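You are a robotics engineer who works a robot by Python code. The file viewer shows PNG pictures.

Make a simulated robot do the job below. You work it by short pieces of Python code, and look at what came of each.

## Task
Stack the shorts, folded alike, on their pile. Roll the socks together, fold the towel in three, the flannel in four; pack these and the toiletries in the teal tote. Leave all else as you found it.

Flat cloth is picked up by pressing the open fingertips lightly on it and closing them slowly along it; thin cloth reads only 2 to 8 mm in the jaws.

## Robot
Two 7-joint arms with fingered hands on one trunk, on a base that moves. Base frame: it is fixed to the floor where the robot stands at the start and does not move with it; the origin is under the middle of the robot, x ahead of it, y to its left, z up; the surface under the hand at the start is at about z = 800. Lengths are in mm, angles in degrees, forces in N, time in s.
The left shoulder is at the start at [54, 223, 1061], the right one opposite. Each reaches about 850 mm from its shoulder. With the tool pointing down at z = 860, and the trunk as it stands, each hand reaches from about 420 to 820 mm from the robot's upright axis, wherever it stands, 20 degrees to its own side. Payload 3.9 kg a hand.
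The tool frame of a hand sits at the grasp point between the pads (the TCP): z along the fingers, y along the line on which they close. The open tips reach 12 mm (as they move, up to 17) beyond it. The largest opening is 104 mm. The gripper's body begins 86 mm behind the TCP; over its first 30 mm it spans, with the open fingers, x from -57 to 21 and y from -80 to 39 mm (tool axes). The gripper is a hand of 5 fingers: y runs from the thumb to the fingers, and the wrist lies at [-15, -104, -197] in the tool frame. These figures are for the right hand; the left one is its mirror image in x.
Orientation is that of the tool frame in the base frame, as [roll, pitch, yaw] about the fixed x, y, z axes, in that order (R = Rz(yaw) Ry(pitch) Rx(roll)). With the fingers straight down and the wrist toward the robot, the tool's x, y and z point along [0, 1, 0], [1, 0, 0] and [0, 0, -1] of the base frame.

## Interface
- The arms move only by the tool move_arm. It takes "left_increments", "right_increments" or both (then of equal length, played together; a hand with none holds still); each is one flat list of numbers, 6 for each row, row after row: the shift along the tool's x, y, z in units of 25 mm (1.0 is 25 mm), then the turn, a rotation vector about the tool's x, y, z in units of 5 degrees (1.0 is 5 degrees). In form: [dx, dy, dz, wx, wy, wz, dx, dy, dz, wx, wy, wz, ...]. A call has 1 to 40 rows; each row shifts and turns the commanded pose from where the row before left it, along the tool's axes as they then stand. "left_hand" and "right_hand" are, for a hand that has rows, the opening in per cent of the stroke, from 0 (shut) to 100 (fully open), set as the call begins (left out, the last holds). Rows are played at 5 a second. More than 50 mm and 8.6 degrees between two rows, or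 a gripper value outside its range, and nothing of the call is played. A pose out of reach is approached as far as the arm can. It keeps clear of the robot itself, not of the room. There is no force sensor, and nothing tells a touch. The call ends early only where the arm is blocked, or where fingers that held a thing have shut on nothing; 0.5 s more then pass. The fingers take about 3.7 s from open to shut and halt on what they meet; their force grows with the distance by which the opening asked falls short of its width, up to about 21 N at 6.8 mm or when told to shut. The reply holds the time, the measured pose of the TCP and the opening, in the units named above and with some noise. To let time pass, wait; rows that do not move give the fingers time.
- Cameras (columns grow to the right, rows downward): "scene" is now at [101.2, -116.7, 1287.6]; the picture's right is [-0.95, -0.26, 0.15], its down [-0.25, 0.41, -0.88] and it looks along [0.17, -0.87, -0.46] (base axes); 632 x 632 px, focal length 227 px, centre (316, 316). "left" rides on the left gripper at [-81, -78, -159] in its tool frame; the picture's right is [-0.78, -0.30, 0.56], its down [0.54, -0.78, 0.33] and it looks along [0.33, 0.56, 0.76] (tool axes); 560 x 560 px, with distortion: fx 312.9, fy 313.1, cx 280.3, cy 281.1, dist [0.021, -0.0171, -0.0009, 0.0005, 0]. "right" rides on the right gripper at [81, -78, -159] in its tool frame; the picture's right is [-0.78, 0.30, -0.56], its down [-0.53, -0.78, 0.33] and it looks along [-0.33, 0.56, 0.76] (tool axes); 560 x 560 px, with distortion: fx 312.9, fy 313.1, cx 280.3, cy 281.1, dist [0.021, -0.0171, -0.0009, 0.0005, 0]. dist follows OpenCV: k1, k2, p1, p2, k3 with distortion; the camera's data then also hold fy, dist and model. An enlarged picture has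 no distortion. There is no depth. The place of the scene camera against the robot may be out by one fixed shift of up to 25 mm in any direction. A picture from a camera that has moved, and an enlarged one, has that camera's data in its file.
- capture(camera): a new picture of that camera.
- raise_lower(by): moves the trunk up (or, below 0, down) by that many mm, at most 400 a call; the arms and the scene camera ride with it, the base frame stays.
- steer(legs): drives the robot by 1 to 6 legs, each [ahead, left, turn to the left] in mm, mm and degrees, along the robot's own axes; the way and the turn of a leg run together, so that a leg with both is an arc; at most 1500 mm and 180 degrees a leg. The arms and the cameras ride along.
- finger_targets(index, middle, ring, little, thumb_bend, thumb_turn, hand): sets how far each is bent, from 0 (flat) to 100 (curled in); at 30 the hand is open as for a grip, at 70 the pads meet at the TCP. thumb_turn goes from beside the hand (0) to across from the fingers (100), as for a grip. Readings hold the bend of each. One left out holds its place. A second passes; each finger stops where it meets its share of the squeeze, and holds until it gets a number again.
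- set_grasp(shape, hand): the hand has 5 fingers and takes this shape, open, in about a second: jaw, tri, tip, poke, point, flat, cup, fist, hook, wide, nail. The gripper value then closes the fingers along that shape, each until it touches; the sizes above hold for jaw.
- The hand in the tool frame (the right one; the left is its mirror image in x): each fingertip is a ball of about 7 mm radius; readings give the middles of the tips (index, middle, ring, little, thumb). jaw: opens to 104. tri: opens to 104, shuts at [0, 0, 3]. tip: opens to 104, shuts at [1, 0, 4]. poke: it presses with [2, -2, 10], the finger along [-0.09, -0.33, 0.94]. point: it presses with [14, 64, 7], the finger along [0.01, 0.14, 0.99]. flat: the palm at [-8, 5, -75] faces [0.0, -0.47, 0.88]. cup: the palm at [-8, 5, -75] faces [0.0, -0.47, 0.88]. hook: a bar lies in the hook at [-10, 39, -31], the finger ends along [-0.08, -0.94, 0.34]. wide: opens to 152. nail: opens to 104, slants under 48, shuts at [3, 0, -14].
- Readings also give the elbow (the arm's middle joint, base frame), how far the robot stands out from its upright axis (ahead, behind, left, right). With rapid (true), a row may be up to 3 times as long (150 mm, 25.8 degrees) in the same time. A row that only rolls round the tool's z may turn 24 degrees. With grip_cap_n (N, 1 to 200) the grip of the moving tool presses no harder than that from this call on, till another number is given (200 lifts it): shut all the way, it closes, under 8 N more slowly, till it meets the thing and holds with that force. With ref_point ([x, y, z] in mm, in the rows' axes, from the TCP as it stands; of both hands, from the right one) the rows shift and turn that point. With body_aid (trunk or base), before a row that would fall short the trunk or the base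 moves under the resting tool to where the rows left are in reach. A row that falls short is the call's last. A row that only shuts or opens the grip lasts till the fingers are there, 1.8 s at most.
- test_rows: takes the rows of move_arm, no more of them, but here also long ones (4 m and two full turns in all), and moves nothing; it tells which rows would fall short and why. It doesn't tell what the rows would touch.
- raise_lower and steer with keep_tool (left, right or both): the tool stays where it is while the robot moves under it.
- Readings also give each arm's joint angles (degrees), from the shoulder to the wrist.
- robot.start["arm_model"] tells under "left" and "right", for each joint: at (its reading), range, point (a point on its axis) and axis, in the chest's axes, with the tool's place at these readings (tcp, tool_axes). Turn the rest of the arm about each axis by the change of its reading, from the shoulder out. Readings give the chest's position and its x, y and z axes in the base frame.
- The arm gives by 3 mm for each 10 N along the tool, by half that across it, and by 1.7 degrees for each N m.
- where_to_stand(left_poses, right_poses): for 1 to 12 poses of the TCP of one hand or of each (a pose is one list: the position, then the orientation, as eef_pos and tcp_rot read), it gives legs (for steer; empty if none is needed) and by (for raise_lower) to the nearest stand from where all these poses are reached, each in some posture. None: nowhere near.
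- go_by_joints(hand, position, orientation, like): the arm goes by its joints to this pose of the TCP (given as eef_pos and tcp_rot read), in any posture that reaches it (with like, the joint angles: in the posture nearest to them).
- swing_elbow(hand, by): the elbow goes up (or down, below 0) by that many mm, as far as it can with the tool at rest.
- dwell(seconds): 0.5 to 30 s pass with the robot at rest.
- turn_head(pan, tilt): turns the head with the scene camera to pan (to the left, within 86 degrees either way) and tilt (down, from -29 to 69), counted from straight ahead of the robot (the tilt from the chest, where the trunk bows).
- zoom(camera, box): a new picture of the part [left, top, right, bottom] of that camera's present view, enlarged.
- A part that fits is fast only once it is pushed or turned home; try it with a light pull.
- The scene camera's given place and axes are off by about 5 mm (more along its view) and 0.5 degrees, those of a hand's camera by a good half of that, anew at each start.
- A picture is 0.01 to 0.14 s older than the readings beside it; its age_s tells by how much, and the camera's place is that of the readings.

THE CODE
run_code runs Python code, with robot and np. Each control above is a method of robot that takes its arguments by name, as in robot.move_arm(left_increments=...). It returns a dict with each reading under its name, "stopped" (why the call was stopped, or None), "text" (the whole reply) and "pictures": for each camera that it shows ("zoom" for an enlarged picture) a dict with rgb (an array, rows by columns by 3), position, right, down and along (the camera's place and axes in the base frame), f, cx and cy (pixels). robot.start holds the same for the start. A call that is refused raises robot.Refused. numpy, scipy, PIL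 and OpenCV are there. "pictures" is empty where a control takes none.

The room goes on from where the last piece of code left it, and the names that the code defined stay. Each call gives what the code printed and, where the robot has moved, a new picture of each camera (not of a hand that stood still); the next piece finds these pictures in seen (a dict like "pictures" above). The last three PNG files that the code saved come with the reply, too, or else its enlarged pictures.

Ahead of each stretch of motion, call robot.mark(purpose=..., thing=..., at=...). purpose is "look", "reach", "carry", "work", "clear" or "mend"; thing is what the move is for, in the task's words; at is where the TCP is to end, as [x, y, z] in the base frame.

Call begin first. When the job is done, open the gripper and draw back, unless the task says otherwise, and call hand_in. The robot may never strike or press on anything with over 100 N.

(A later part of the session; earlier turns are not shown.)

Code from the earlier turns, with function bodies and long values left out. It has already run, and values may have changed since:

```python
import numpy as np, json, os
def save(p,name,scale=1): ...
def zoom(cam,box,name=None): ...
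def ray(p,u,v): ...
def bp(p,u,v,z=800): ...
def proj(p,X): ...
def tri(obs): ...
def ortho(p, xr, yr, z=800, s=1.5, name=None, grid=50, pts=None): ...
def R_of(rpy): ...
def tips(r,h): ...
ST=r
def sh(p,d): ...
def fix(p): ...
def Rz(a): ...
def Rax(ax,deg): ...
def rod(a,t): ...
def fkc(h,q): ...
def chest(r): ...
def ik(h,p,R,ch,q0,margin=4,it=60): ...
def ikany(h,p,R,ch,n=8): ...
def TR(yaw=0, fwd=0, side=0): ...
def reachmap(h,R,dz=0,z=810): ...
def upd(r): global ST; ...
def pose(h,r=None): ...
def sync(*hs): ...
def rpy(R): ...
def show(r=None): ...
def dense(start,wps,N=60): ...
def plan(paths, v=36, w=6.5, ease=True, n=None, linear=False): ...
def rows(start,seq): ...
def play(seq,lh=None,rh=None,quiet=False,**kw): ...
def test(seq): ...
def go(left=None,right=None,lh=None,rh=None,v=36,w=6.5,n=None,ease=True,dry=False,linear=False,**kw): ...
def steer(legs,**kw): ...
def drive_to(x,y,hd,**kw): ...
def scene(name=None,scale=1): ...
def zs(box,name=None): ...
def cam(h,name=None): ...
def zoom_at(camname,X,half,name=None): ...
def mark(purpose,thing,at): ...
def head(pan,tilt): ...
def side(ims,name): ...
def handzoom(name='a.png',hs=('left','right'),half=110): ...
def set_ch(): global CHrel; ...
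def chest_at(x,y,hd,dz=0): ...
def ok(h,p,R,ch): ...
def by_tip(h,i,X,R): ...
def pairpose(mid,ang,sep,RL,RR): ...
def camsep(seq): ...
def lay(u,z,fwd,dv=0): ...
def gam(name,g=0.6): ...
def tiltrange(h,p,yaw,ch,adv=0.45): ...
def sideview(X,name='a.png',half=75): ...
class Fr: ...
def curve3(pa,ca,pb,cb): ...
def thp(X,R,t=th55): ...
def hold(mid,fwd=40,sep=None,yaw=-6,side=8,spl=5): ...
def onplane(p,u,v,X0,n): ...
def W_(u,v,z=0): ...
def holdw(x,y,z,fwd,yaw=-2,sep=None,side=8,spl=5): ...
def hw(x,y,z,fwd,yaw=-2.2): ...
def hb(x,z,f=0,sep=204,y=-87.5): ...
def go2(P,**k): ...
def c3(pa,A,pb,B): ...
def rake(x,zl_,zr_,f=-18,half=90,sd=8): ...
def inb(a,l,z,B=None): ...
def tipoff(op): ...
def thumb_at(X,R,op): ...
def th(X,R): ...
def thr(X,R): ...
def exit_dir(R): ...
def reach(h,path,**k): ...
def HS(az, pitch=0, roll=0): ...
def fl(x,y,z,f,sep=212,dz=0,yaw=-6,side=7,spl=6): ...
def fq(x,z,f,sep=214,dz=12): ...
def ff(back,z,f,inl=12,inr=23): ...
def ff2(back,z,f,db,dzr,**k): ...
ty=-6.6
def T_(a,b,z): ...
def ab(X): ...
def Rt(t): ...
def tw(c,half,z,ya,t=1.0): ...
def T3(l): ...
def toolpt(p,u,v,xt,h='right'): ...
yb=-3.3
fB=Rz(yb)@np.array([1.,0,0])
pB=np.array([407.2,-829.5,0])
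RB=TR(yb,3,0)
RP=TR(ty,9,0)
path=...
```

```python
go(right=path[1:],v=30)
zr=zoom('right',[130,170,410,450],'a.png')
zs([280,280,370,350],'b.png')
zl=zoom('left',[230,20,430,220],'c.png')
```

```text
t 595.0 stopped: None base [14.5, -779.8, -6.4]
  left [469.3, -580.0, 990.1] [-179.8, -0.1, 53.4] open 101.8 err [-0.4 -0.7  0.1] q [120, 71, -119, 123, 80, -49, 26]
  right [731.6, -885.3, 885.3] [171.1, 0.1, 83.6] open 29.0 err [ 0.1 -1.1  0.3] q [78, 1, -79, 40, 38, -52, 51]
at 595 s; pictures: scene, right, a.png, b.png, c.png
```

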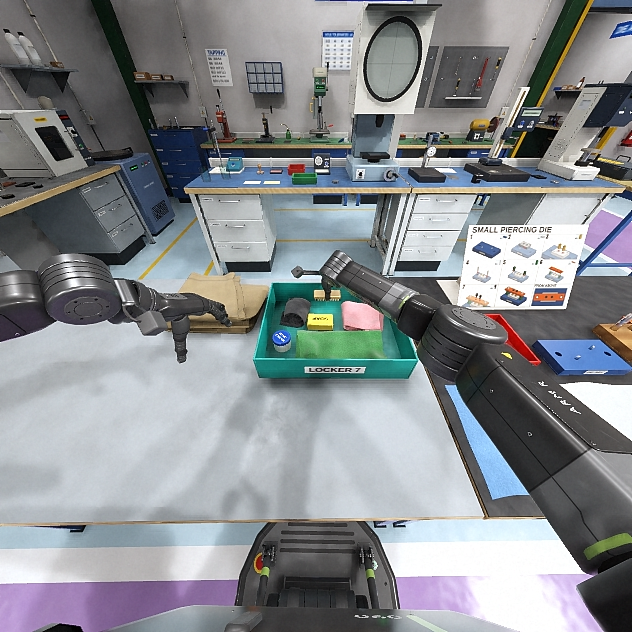

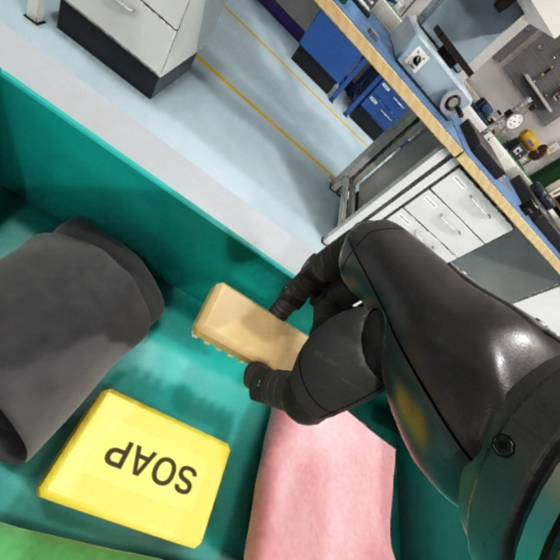

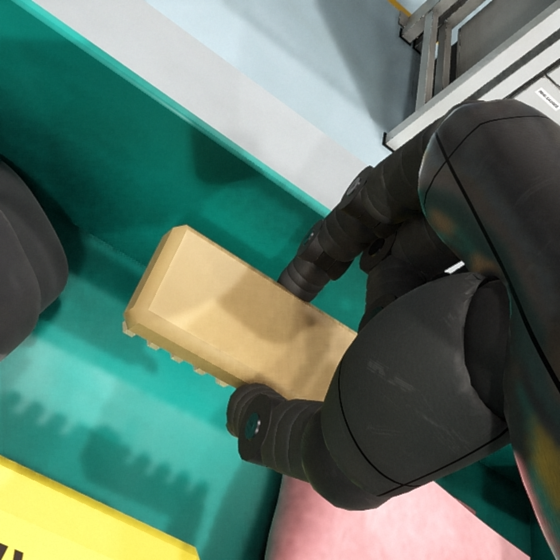

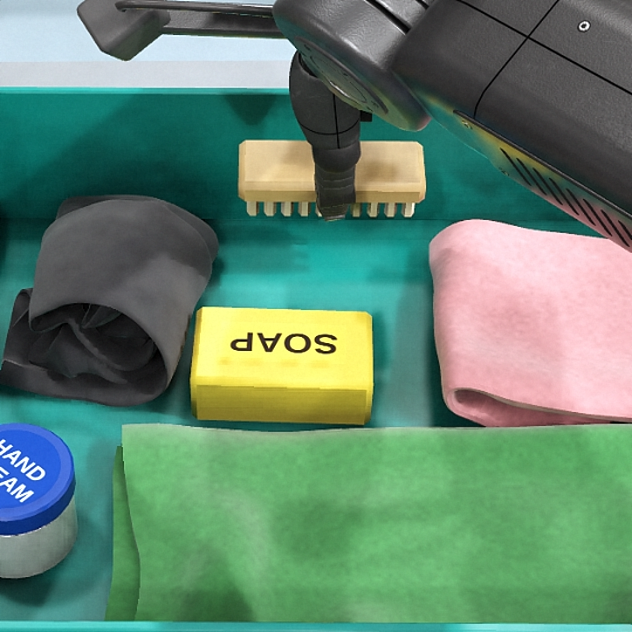

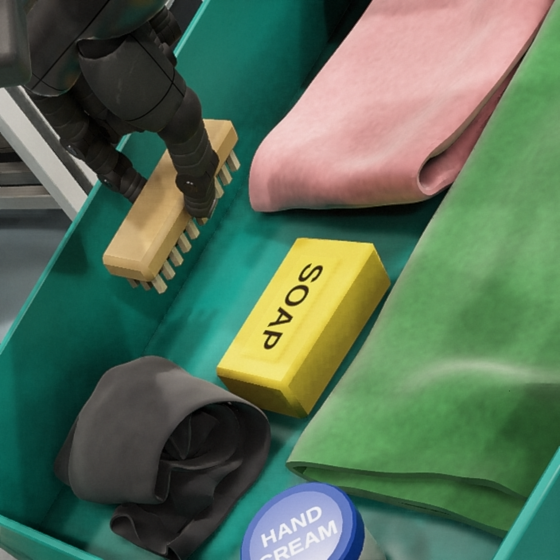

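```python
pr=cam('right')
print('rim inner',[np.round(ab(bp(zr,*uv,888)),1) for uv in [(30,10),(320,218)]])
print('soap far',[np.round(ab(bp(pr,*uv,831)),1) for uv in [(108,391),(229,445)]])
print('sock',np.round(ab(bp(pr,163,300,835)),1),'flannel',np.round(ab(bp(pr,262,440,822)),1))
P,R=pose('right')
print('brush top',[np.round(ab(bp(zr,*uv,888.5)),1) for uv in [(187,228),(148,312)]])
for nm,uv,xt in [('iPIP',(356,188),13),('iDIP',(308,243),9.5),('tIP',(253,425),7)]:
    q=toolpt(zr,*uv,xt);print(nm,q,np.round(ab(P+R@q),1))
print([np.round(ab(t),1) for t in tips(ST,'right')])
```

```text
rim inner [array([323.,  71., 888.]), array([322., 183., 888.])]
soap far [array([224., 121., 831.]), array([223., 202., 831.])]
sock [288. 121. 835.] flannel [237. 231. 822.]
brush top [array([285., 141., 888.]), array([255., 141., 888.])]
iPIP [ 13.   34.9 -34.1] [302. 172. 924.]
iDIP [ 9.5 26.9 -9. ] [298. 176. 898.]
tIP [  7.  -31.8 -10.2] [240. 178. 890.]
[array([292., 185., 884.]), array([261., 193., 943.]), array([259., 210., 949.]), array([257., 222., 955.]), array([249., 184., 878.])]
at 595 s; pictures: none, as the robot has not moved
```

```python
go(right=[(T_(275,181,855),RP),(T_(275,181,831),RP)],v=14)
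zr=zoom('right',[130,170,410,450],'a.png')
zl=zoom('left',[230,20,430,220],'b.png')
```

```text
t 596.6 stopped: None base [14.5, -779.8, -6.4]
  left [469.4, -579.9, 990.1] [-179.8, -0.1, 53.4] open 101.8 err [-0.3 -0.6  0.1] q [120, 71, -119, 123, 80, -49, 26]
  right [734.2, -882.3, 830.8] [171.1, 0.2, 83.6] open 29.4 err [ 0.3 -0.9 -0.2] q [74, -4, -79, 28, 36, -43, 50]
at 597 s; pictures: scene, right, a.png, b.png
```

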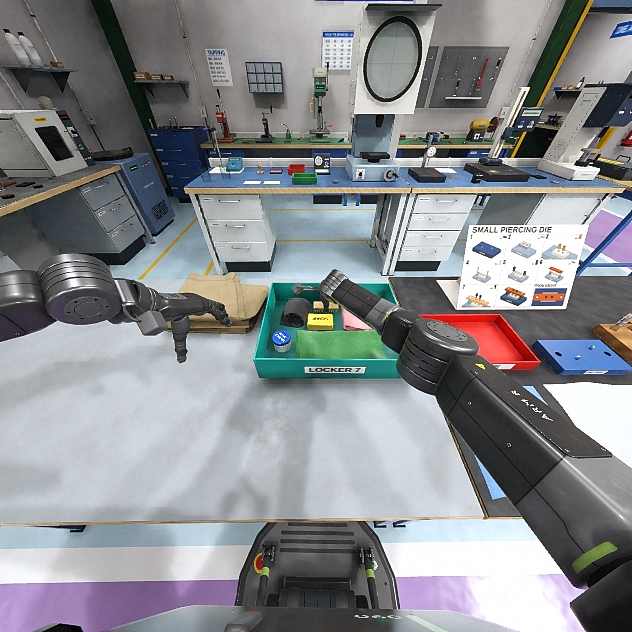

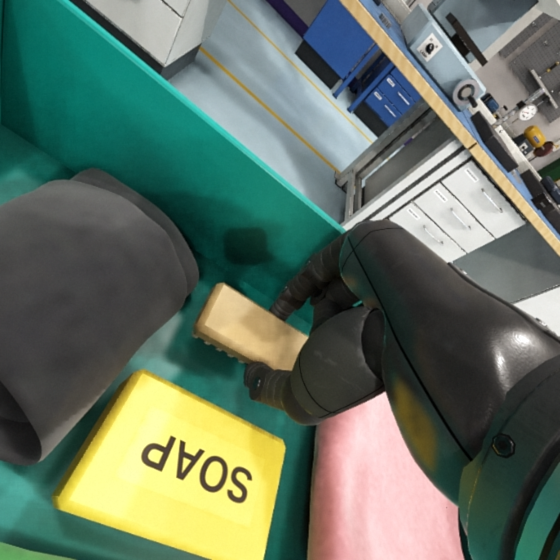

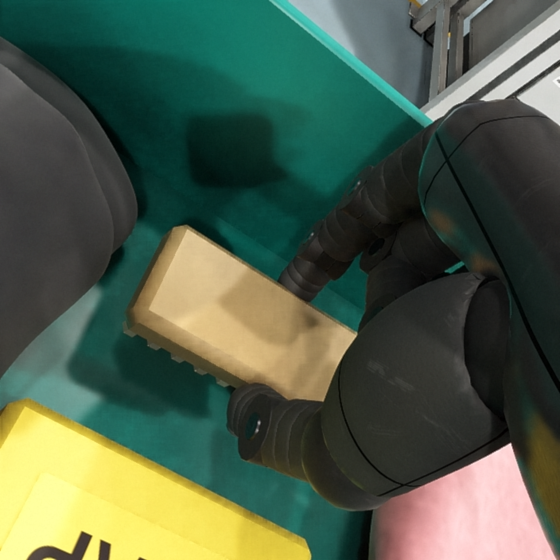

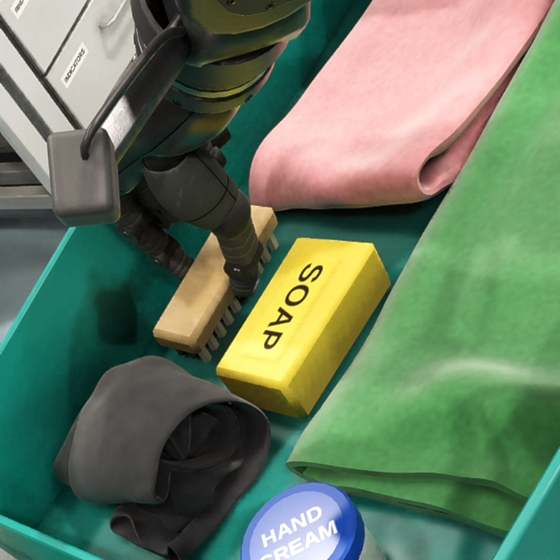

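```python
mark('clear','nail brush',T_(270,181,930))
go(right=[(T_(275,181,829),RP)],n=4,ease=False,rh=40)
zr=zoom('right',[130,170,410,450],'a.png')
zl=zoom('left',[230,20,430,220],'b.png')
```

```text
t 598.8 stopped: None base [14.5, -779.8, -6.4]
  left [469.5, -579.9, 990.0] [-179.8, -0.1, 53.4] open 101.8 err [-0.2 -0.6  0. ] q [120, 71, -119, 123, 80, -49, 26]
  right [733.7, -882.2, 828.8] [171.1, 0.1, 83.5] open 41.6 err [-0.2 -0.8 -0.2] q [73, -4, -79, 28, 36, -43, 50]
at 599 s; pictures: scene, right, a.png, b.png
```

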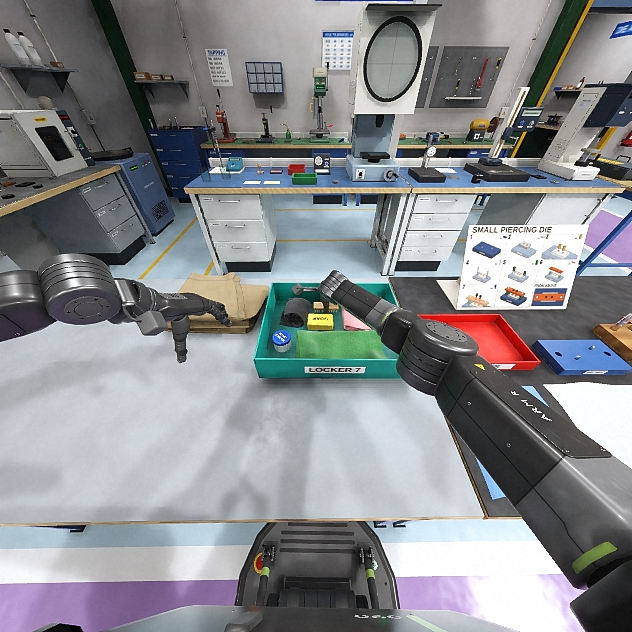

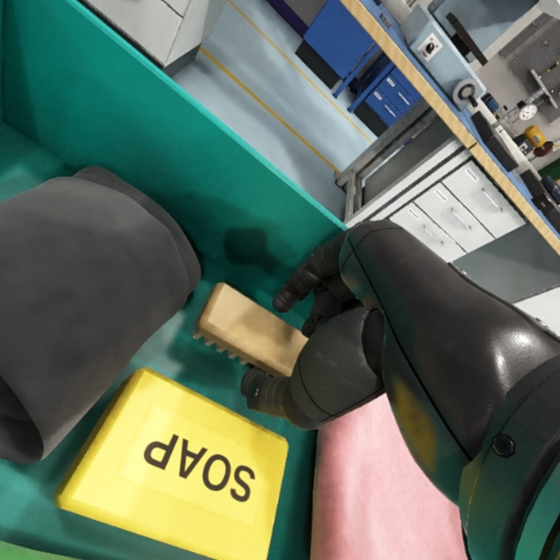

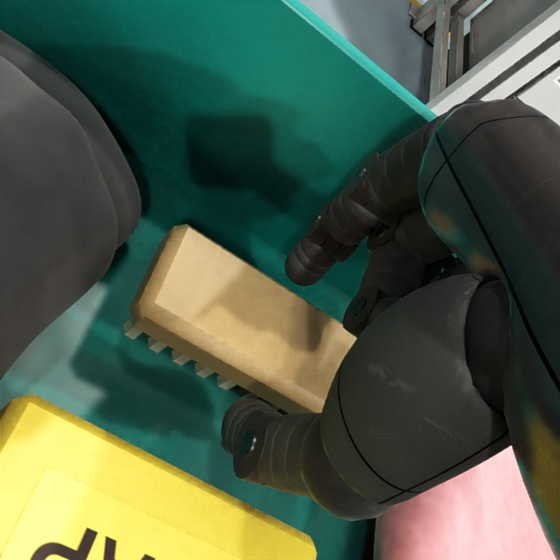

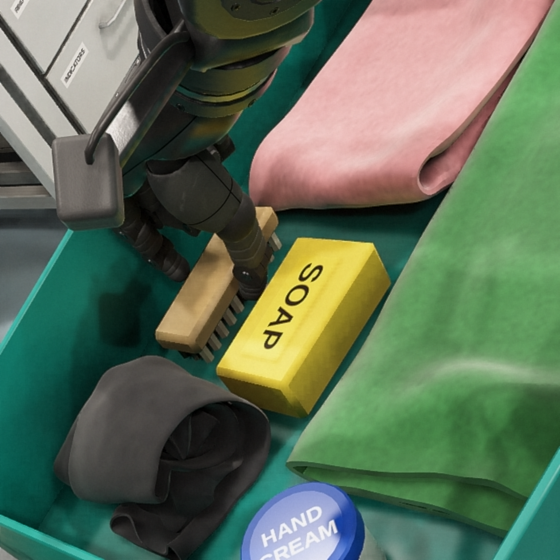

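```python
pRR=inb(430,-250,990);RRR=TR(ty+30,0,0)
mark('clear','nail brush',pRR)
go(right=[(T_(274,181,870),RP),(T_(262,183,925),RP),(T_(215,195,965),TR(ty+4,7,0))],v=28)
zs([255,270,425,390],'a.png')
cam('right','b.png')
zl=zoom('left',[190,0,520,330],'c.png')
```

```text
t 600.8 stopped: None base [14.5, -779.8, -6.4]
  left [469.4, -579.9, 990.0] [-179.8, -0.1, 53.4] open 101.8 err [-0.3 -0.6  0. ] q [120, 71, -119, 123, 81, -49, 26]
  right [671.6, -889.5, 965.0] [172.7, 0.0, 87.4] open 41.6 err [-1.1 -1.1  0. ] q [83, 15, -78, 70, 43, -67, 55]
at 601 s; pictures: scene, right, a.png, b.png, c.png
```

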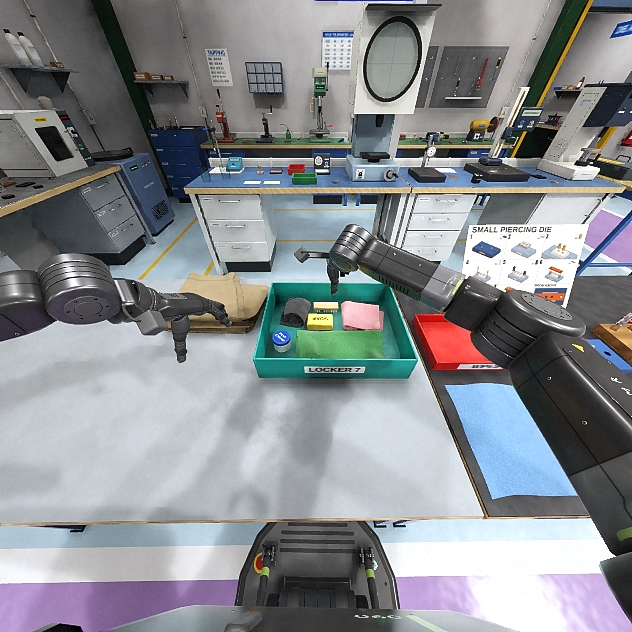

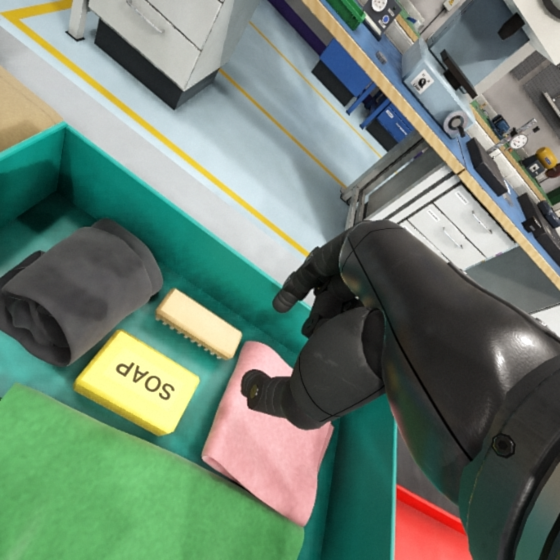

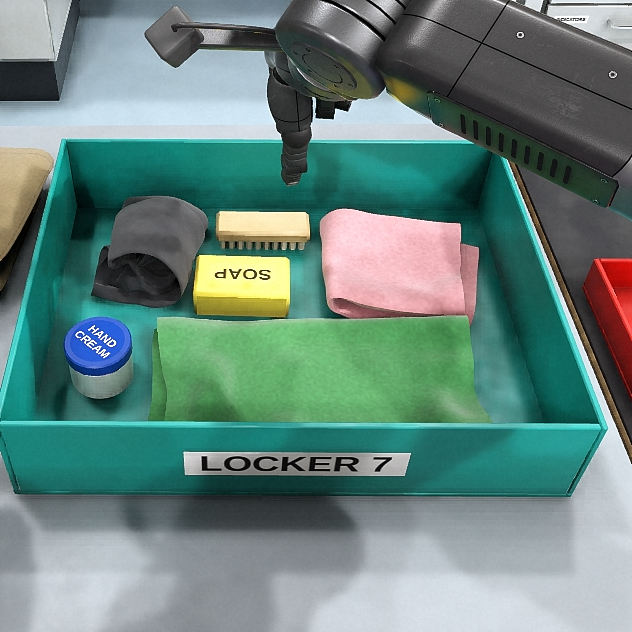

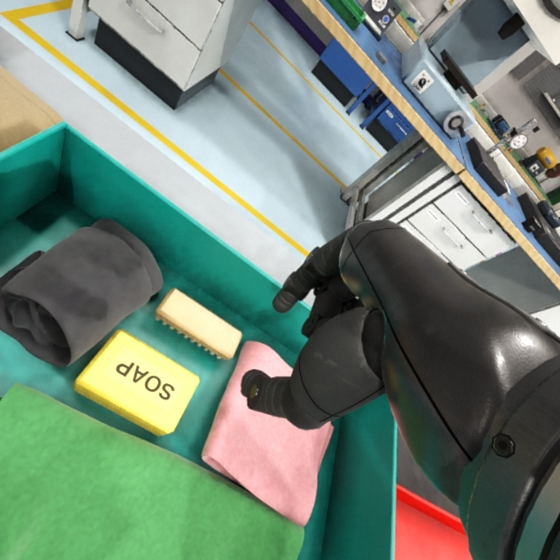

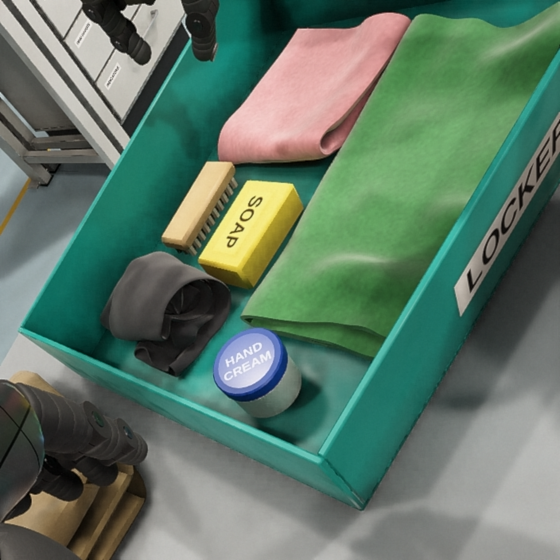

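```python
zoom('left',[240,135,340,235],'a.png')
zs([150,250,290,360],'b.png')
zoom('left',[310,0,440,130],'c.png')
```

```text
at 601 s; pictures: a.png, b.png, c.png
```

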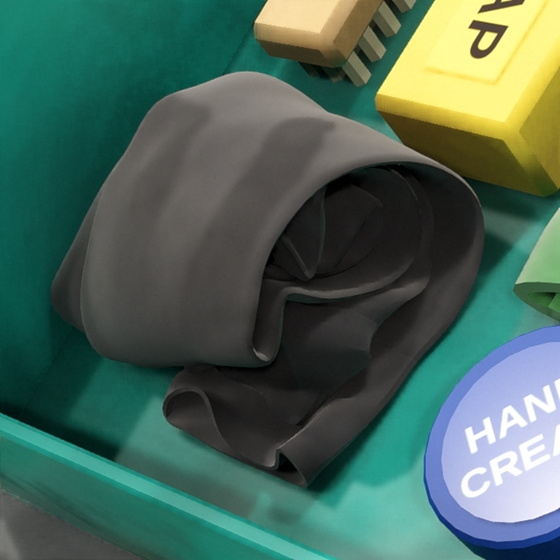

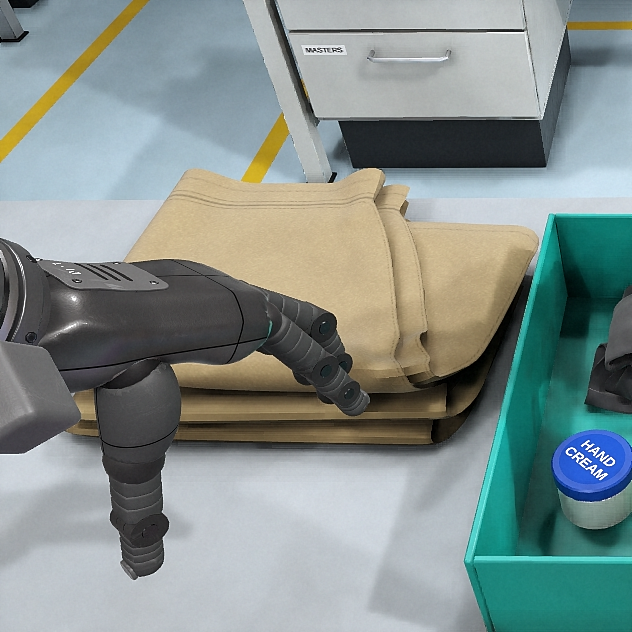

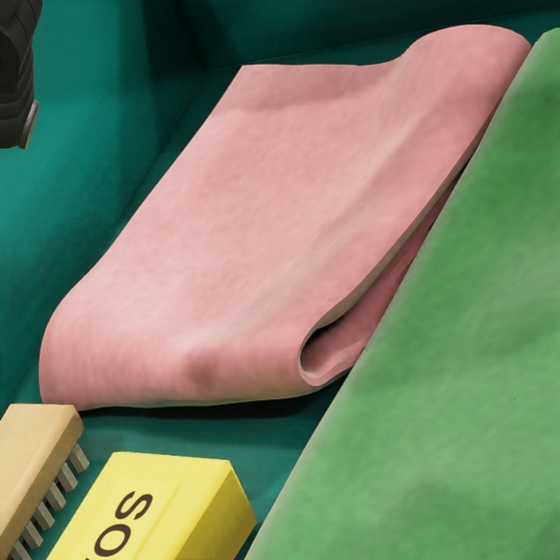

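```python
pRR=inb(430,-230,995);RRR=TR(ty+25,0,0)
mark('clear','nail brush',pRR)
print(reach('right',[(pRR,RRR)]))
go(right=[(pRR,RRR)],rh=100,grip_cap_n=200,v=32)
scene('a.png',1.5)
zs([245,270,425,390],'b.png')
```

```text
(10, 'every row is in reach')
t 603.7 stopped: None base [14.5, -779.8, -6.4]
  left [468.7, -580.8, 990.5] [-179.8, -0.2, 53.4] open 101.8 err [-1.  -1.5  0.5] q [120, 71, -119, 123, 81, -49, 26]
  right [414.9, -1057.4, 994.4] [179.7, -0.1, 108.3] open 92.8 err [-1.3 -1.1 -0.6] q [79, 70, -71, 125, 71, -66, 33]
at 606 s; pictures: scene, right, a.png, b.png
```

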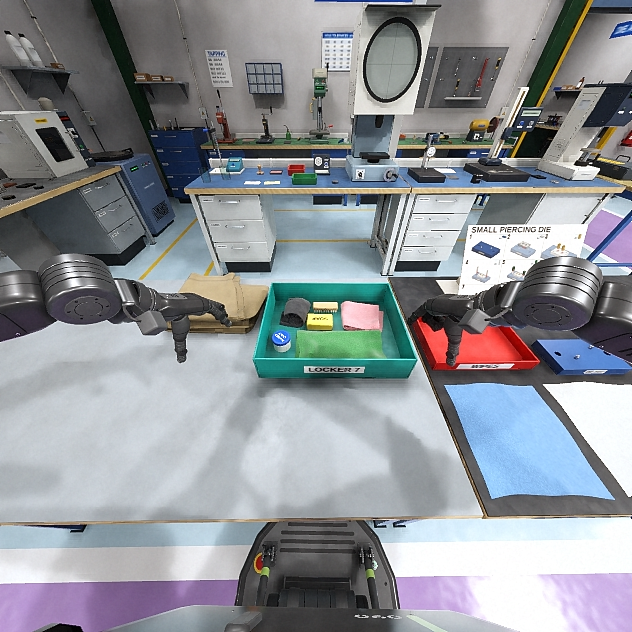

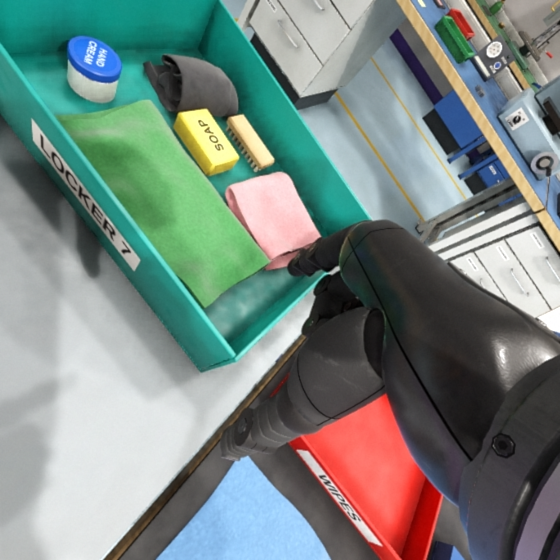

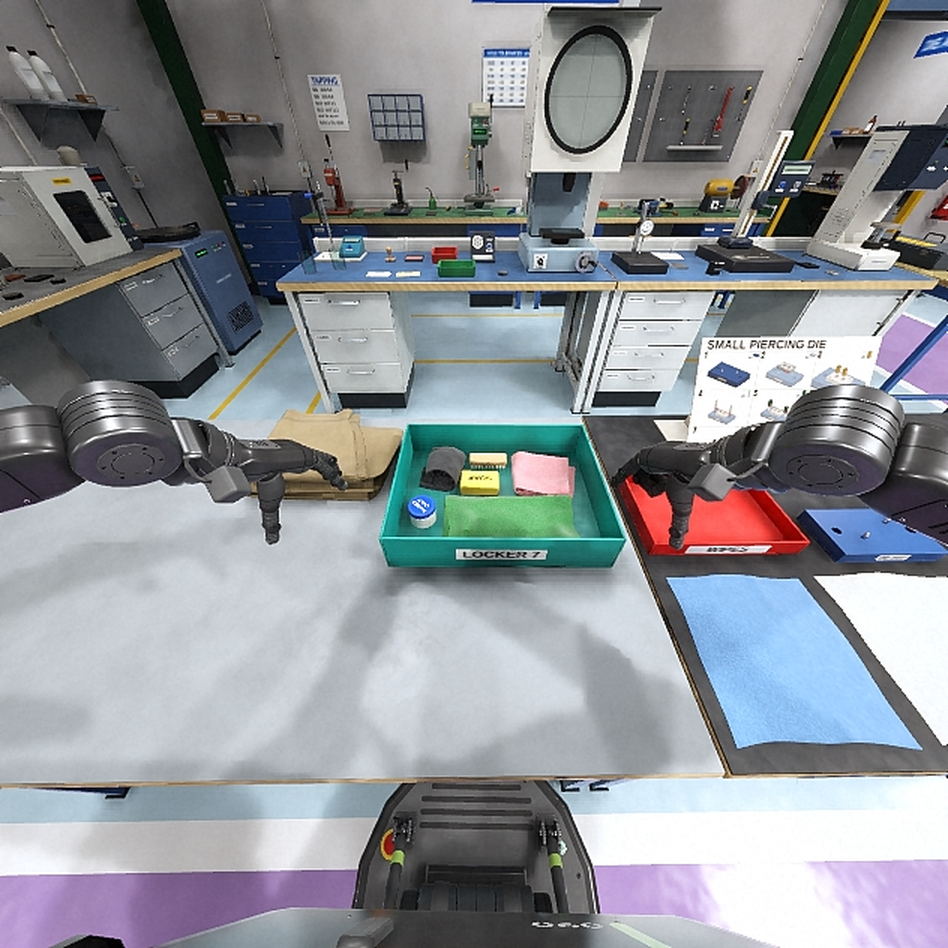

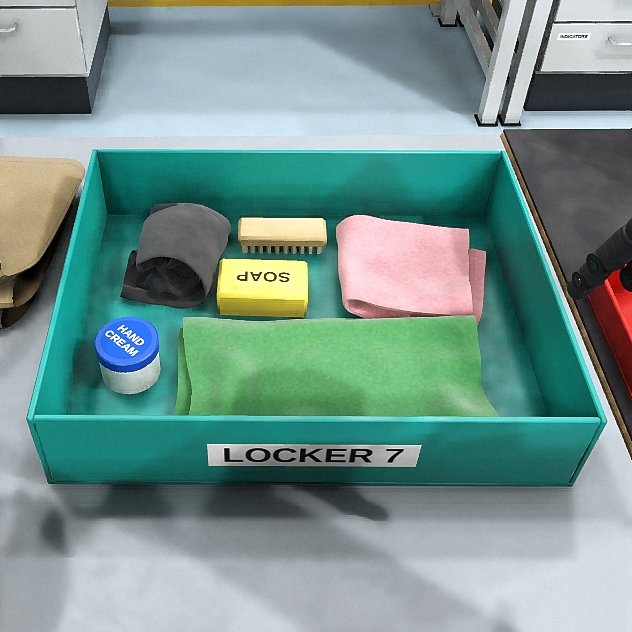

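Request:
hand_in()

```text
Handed in.
```

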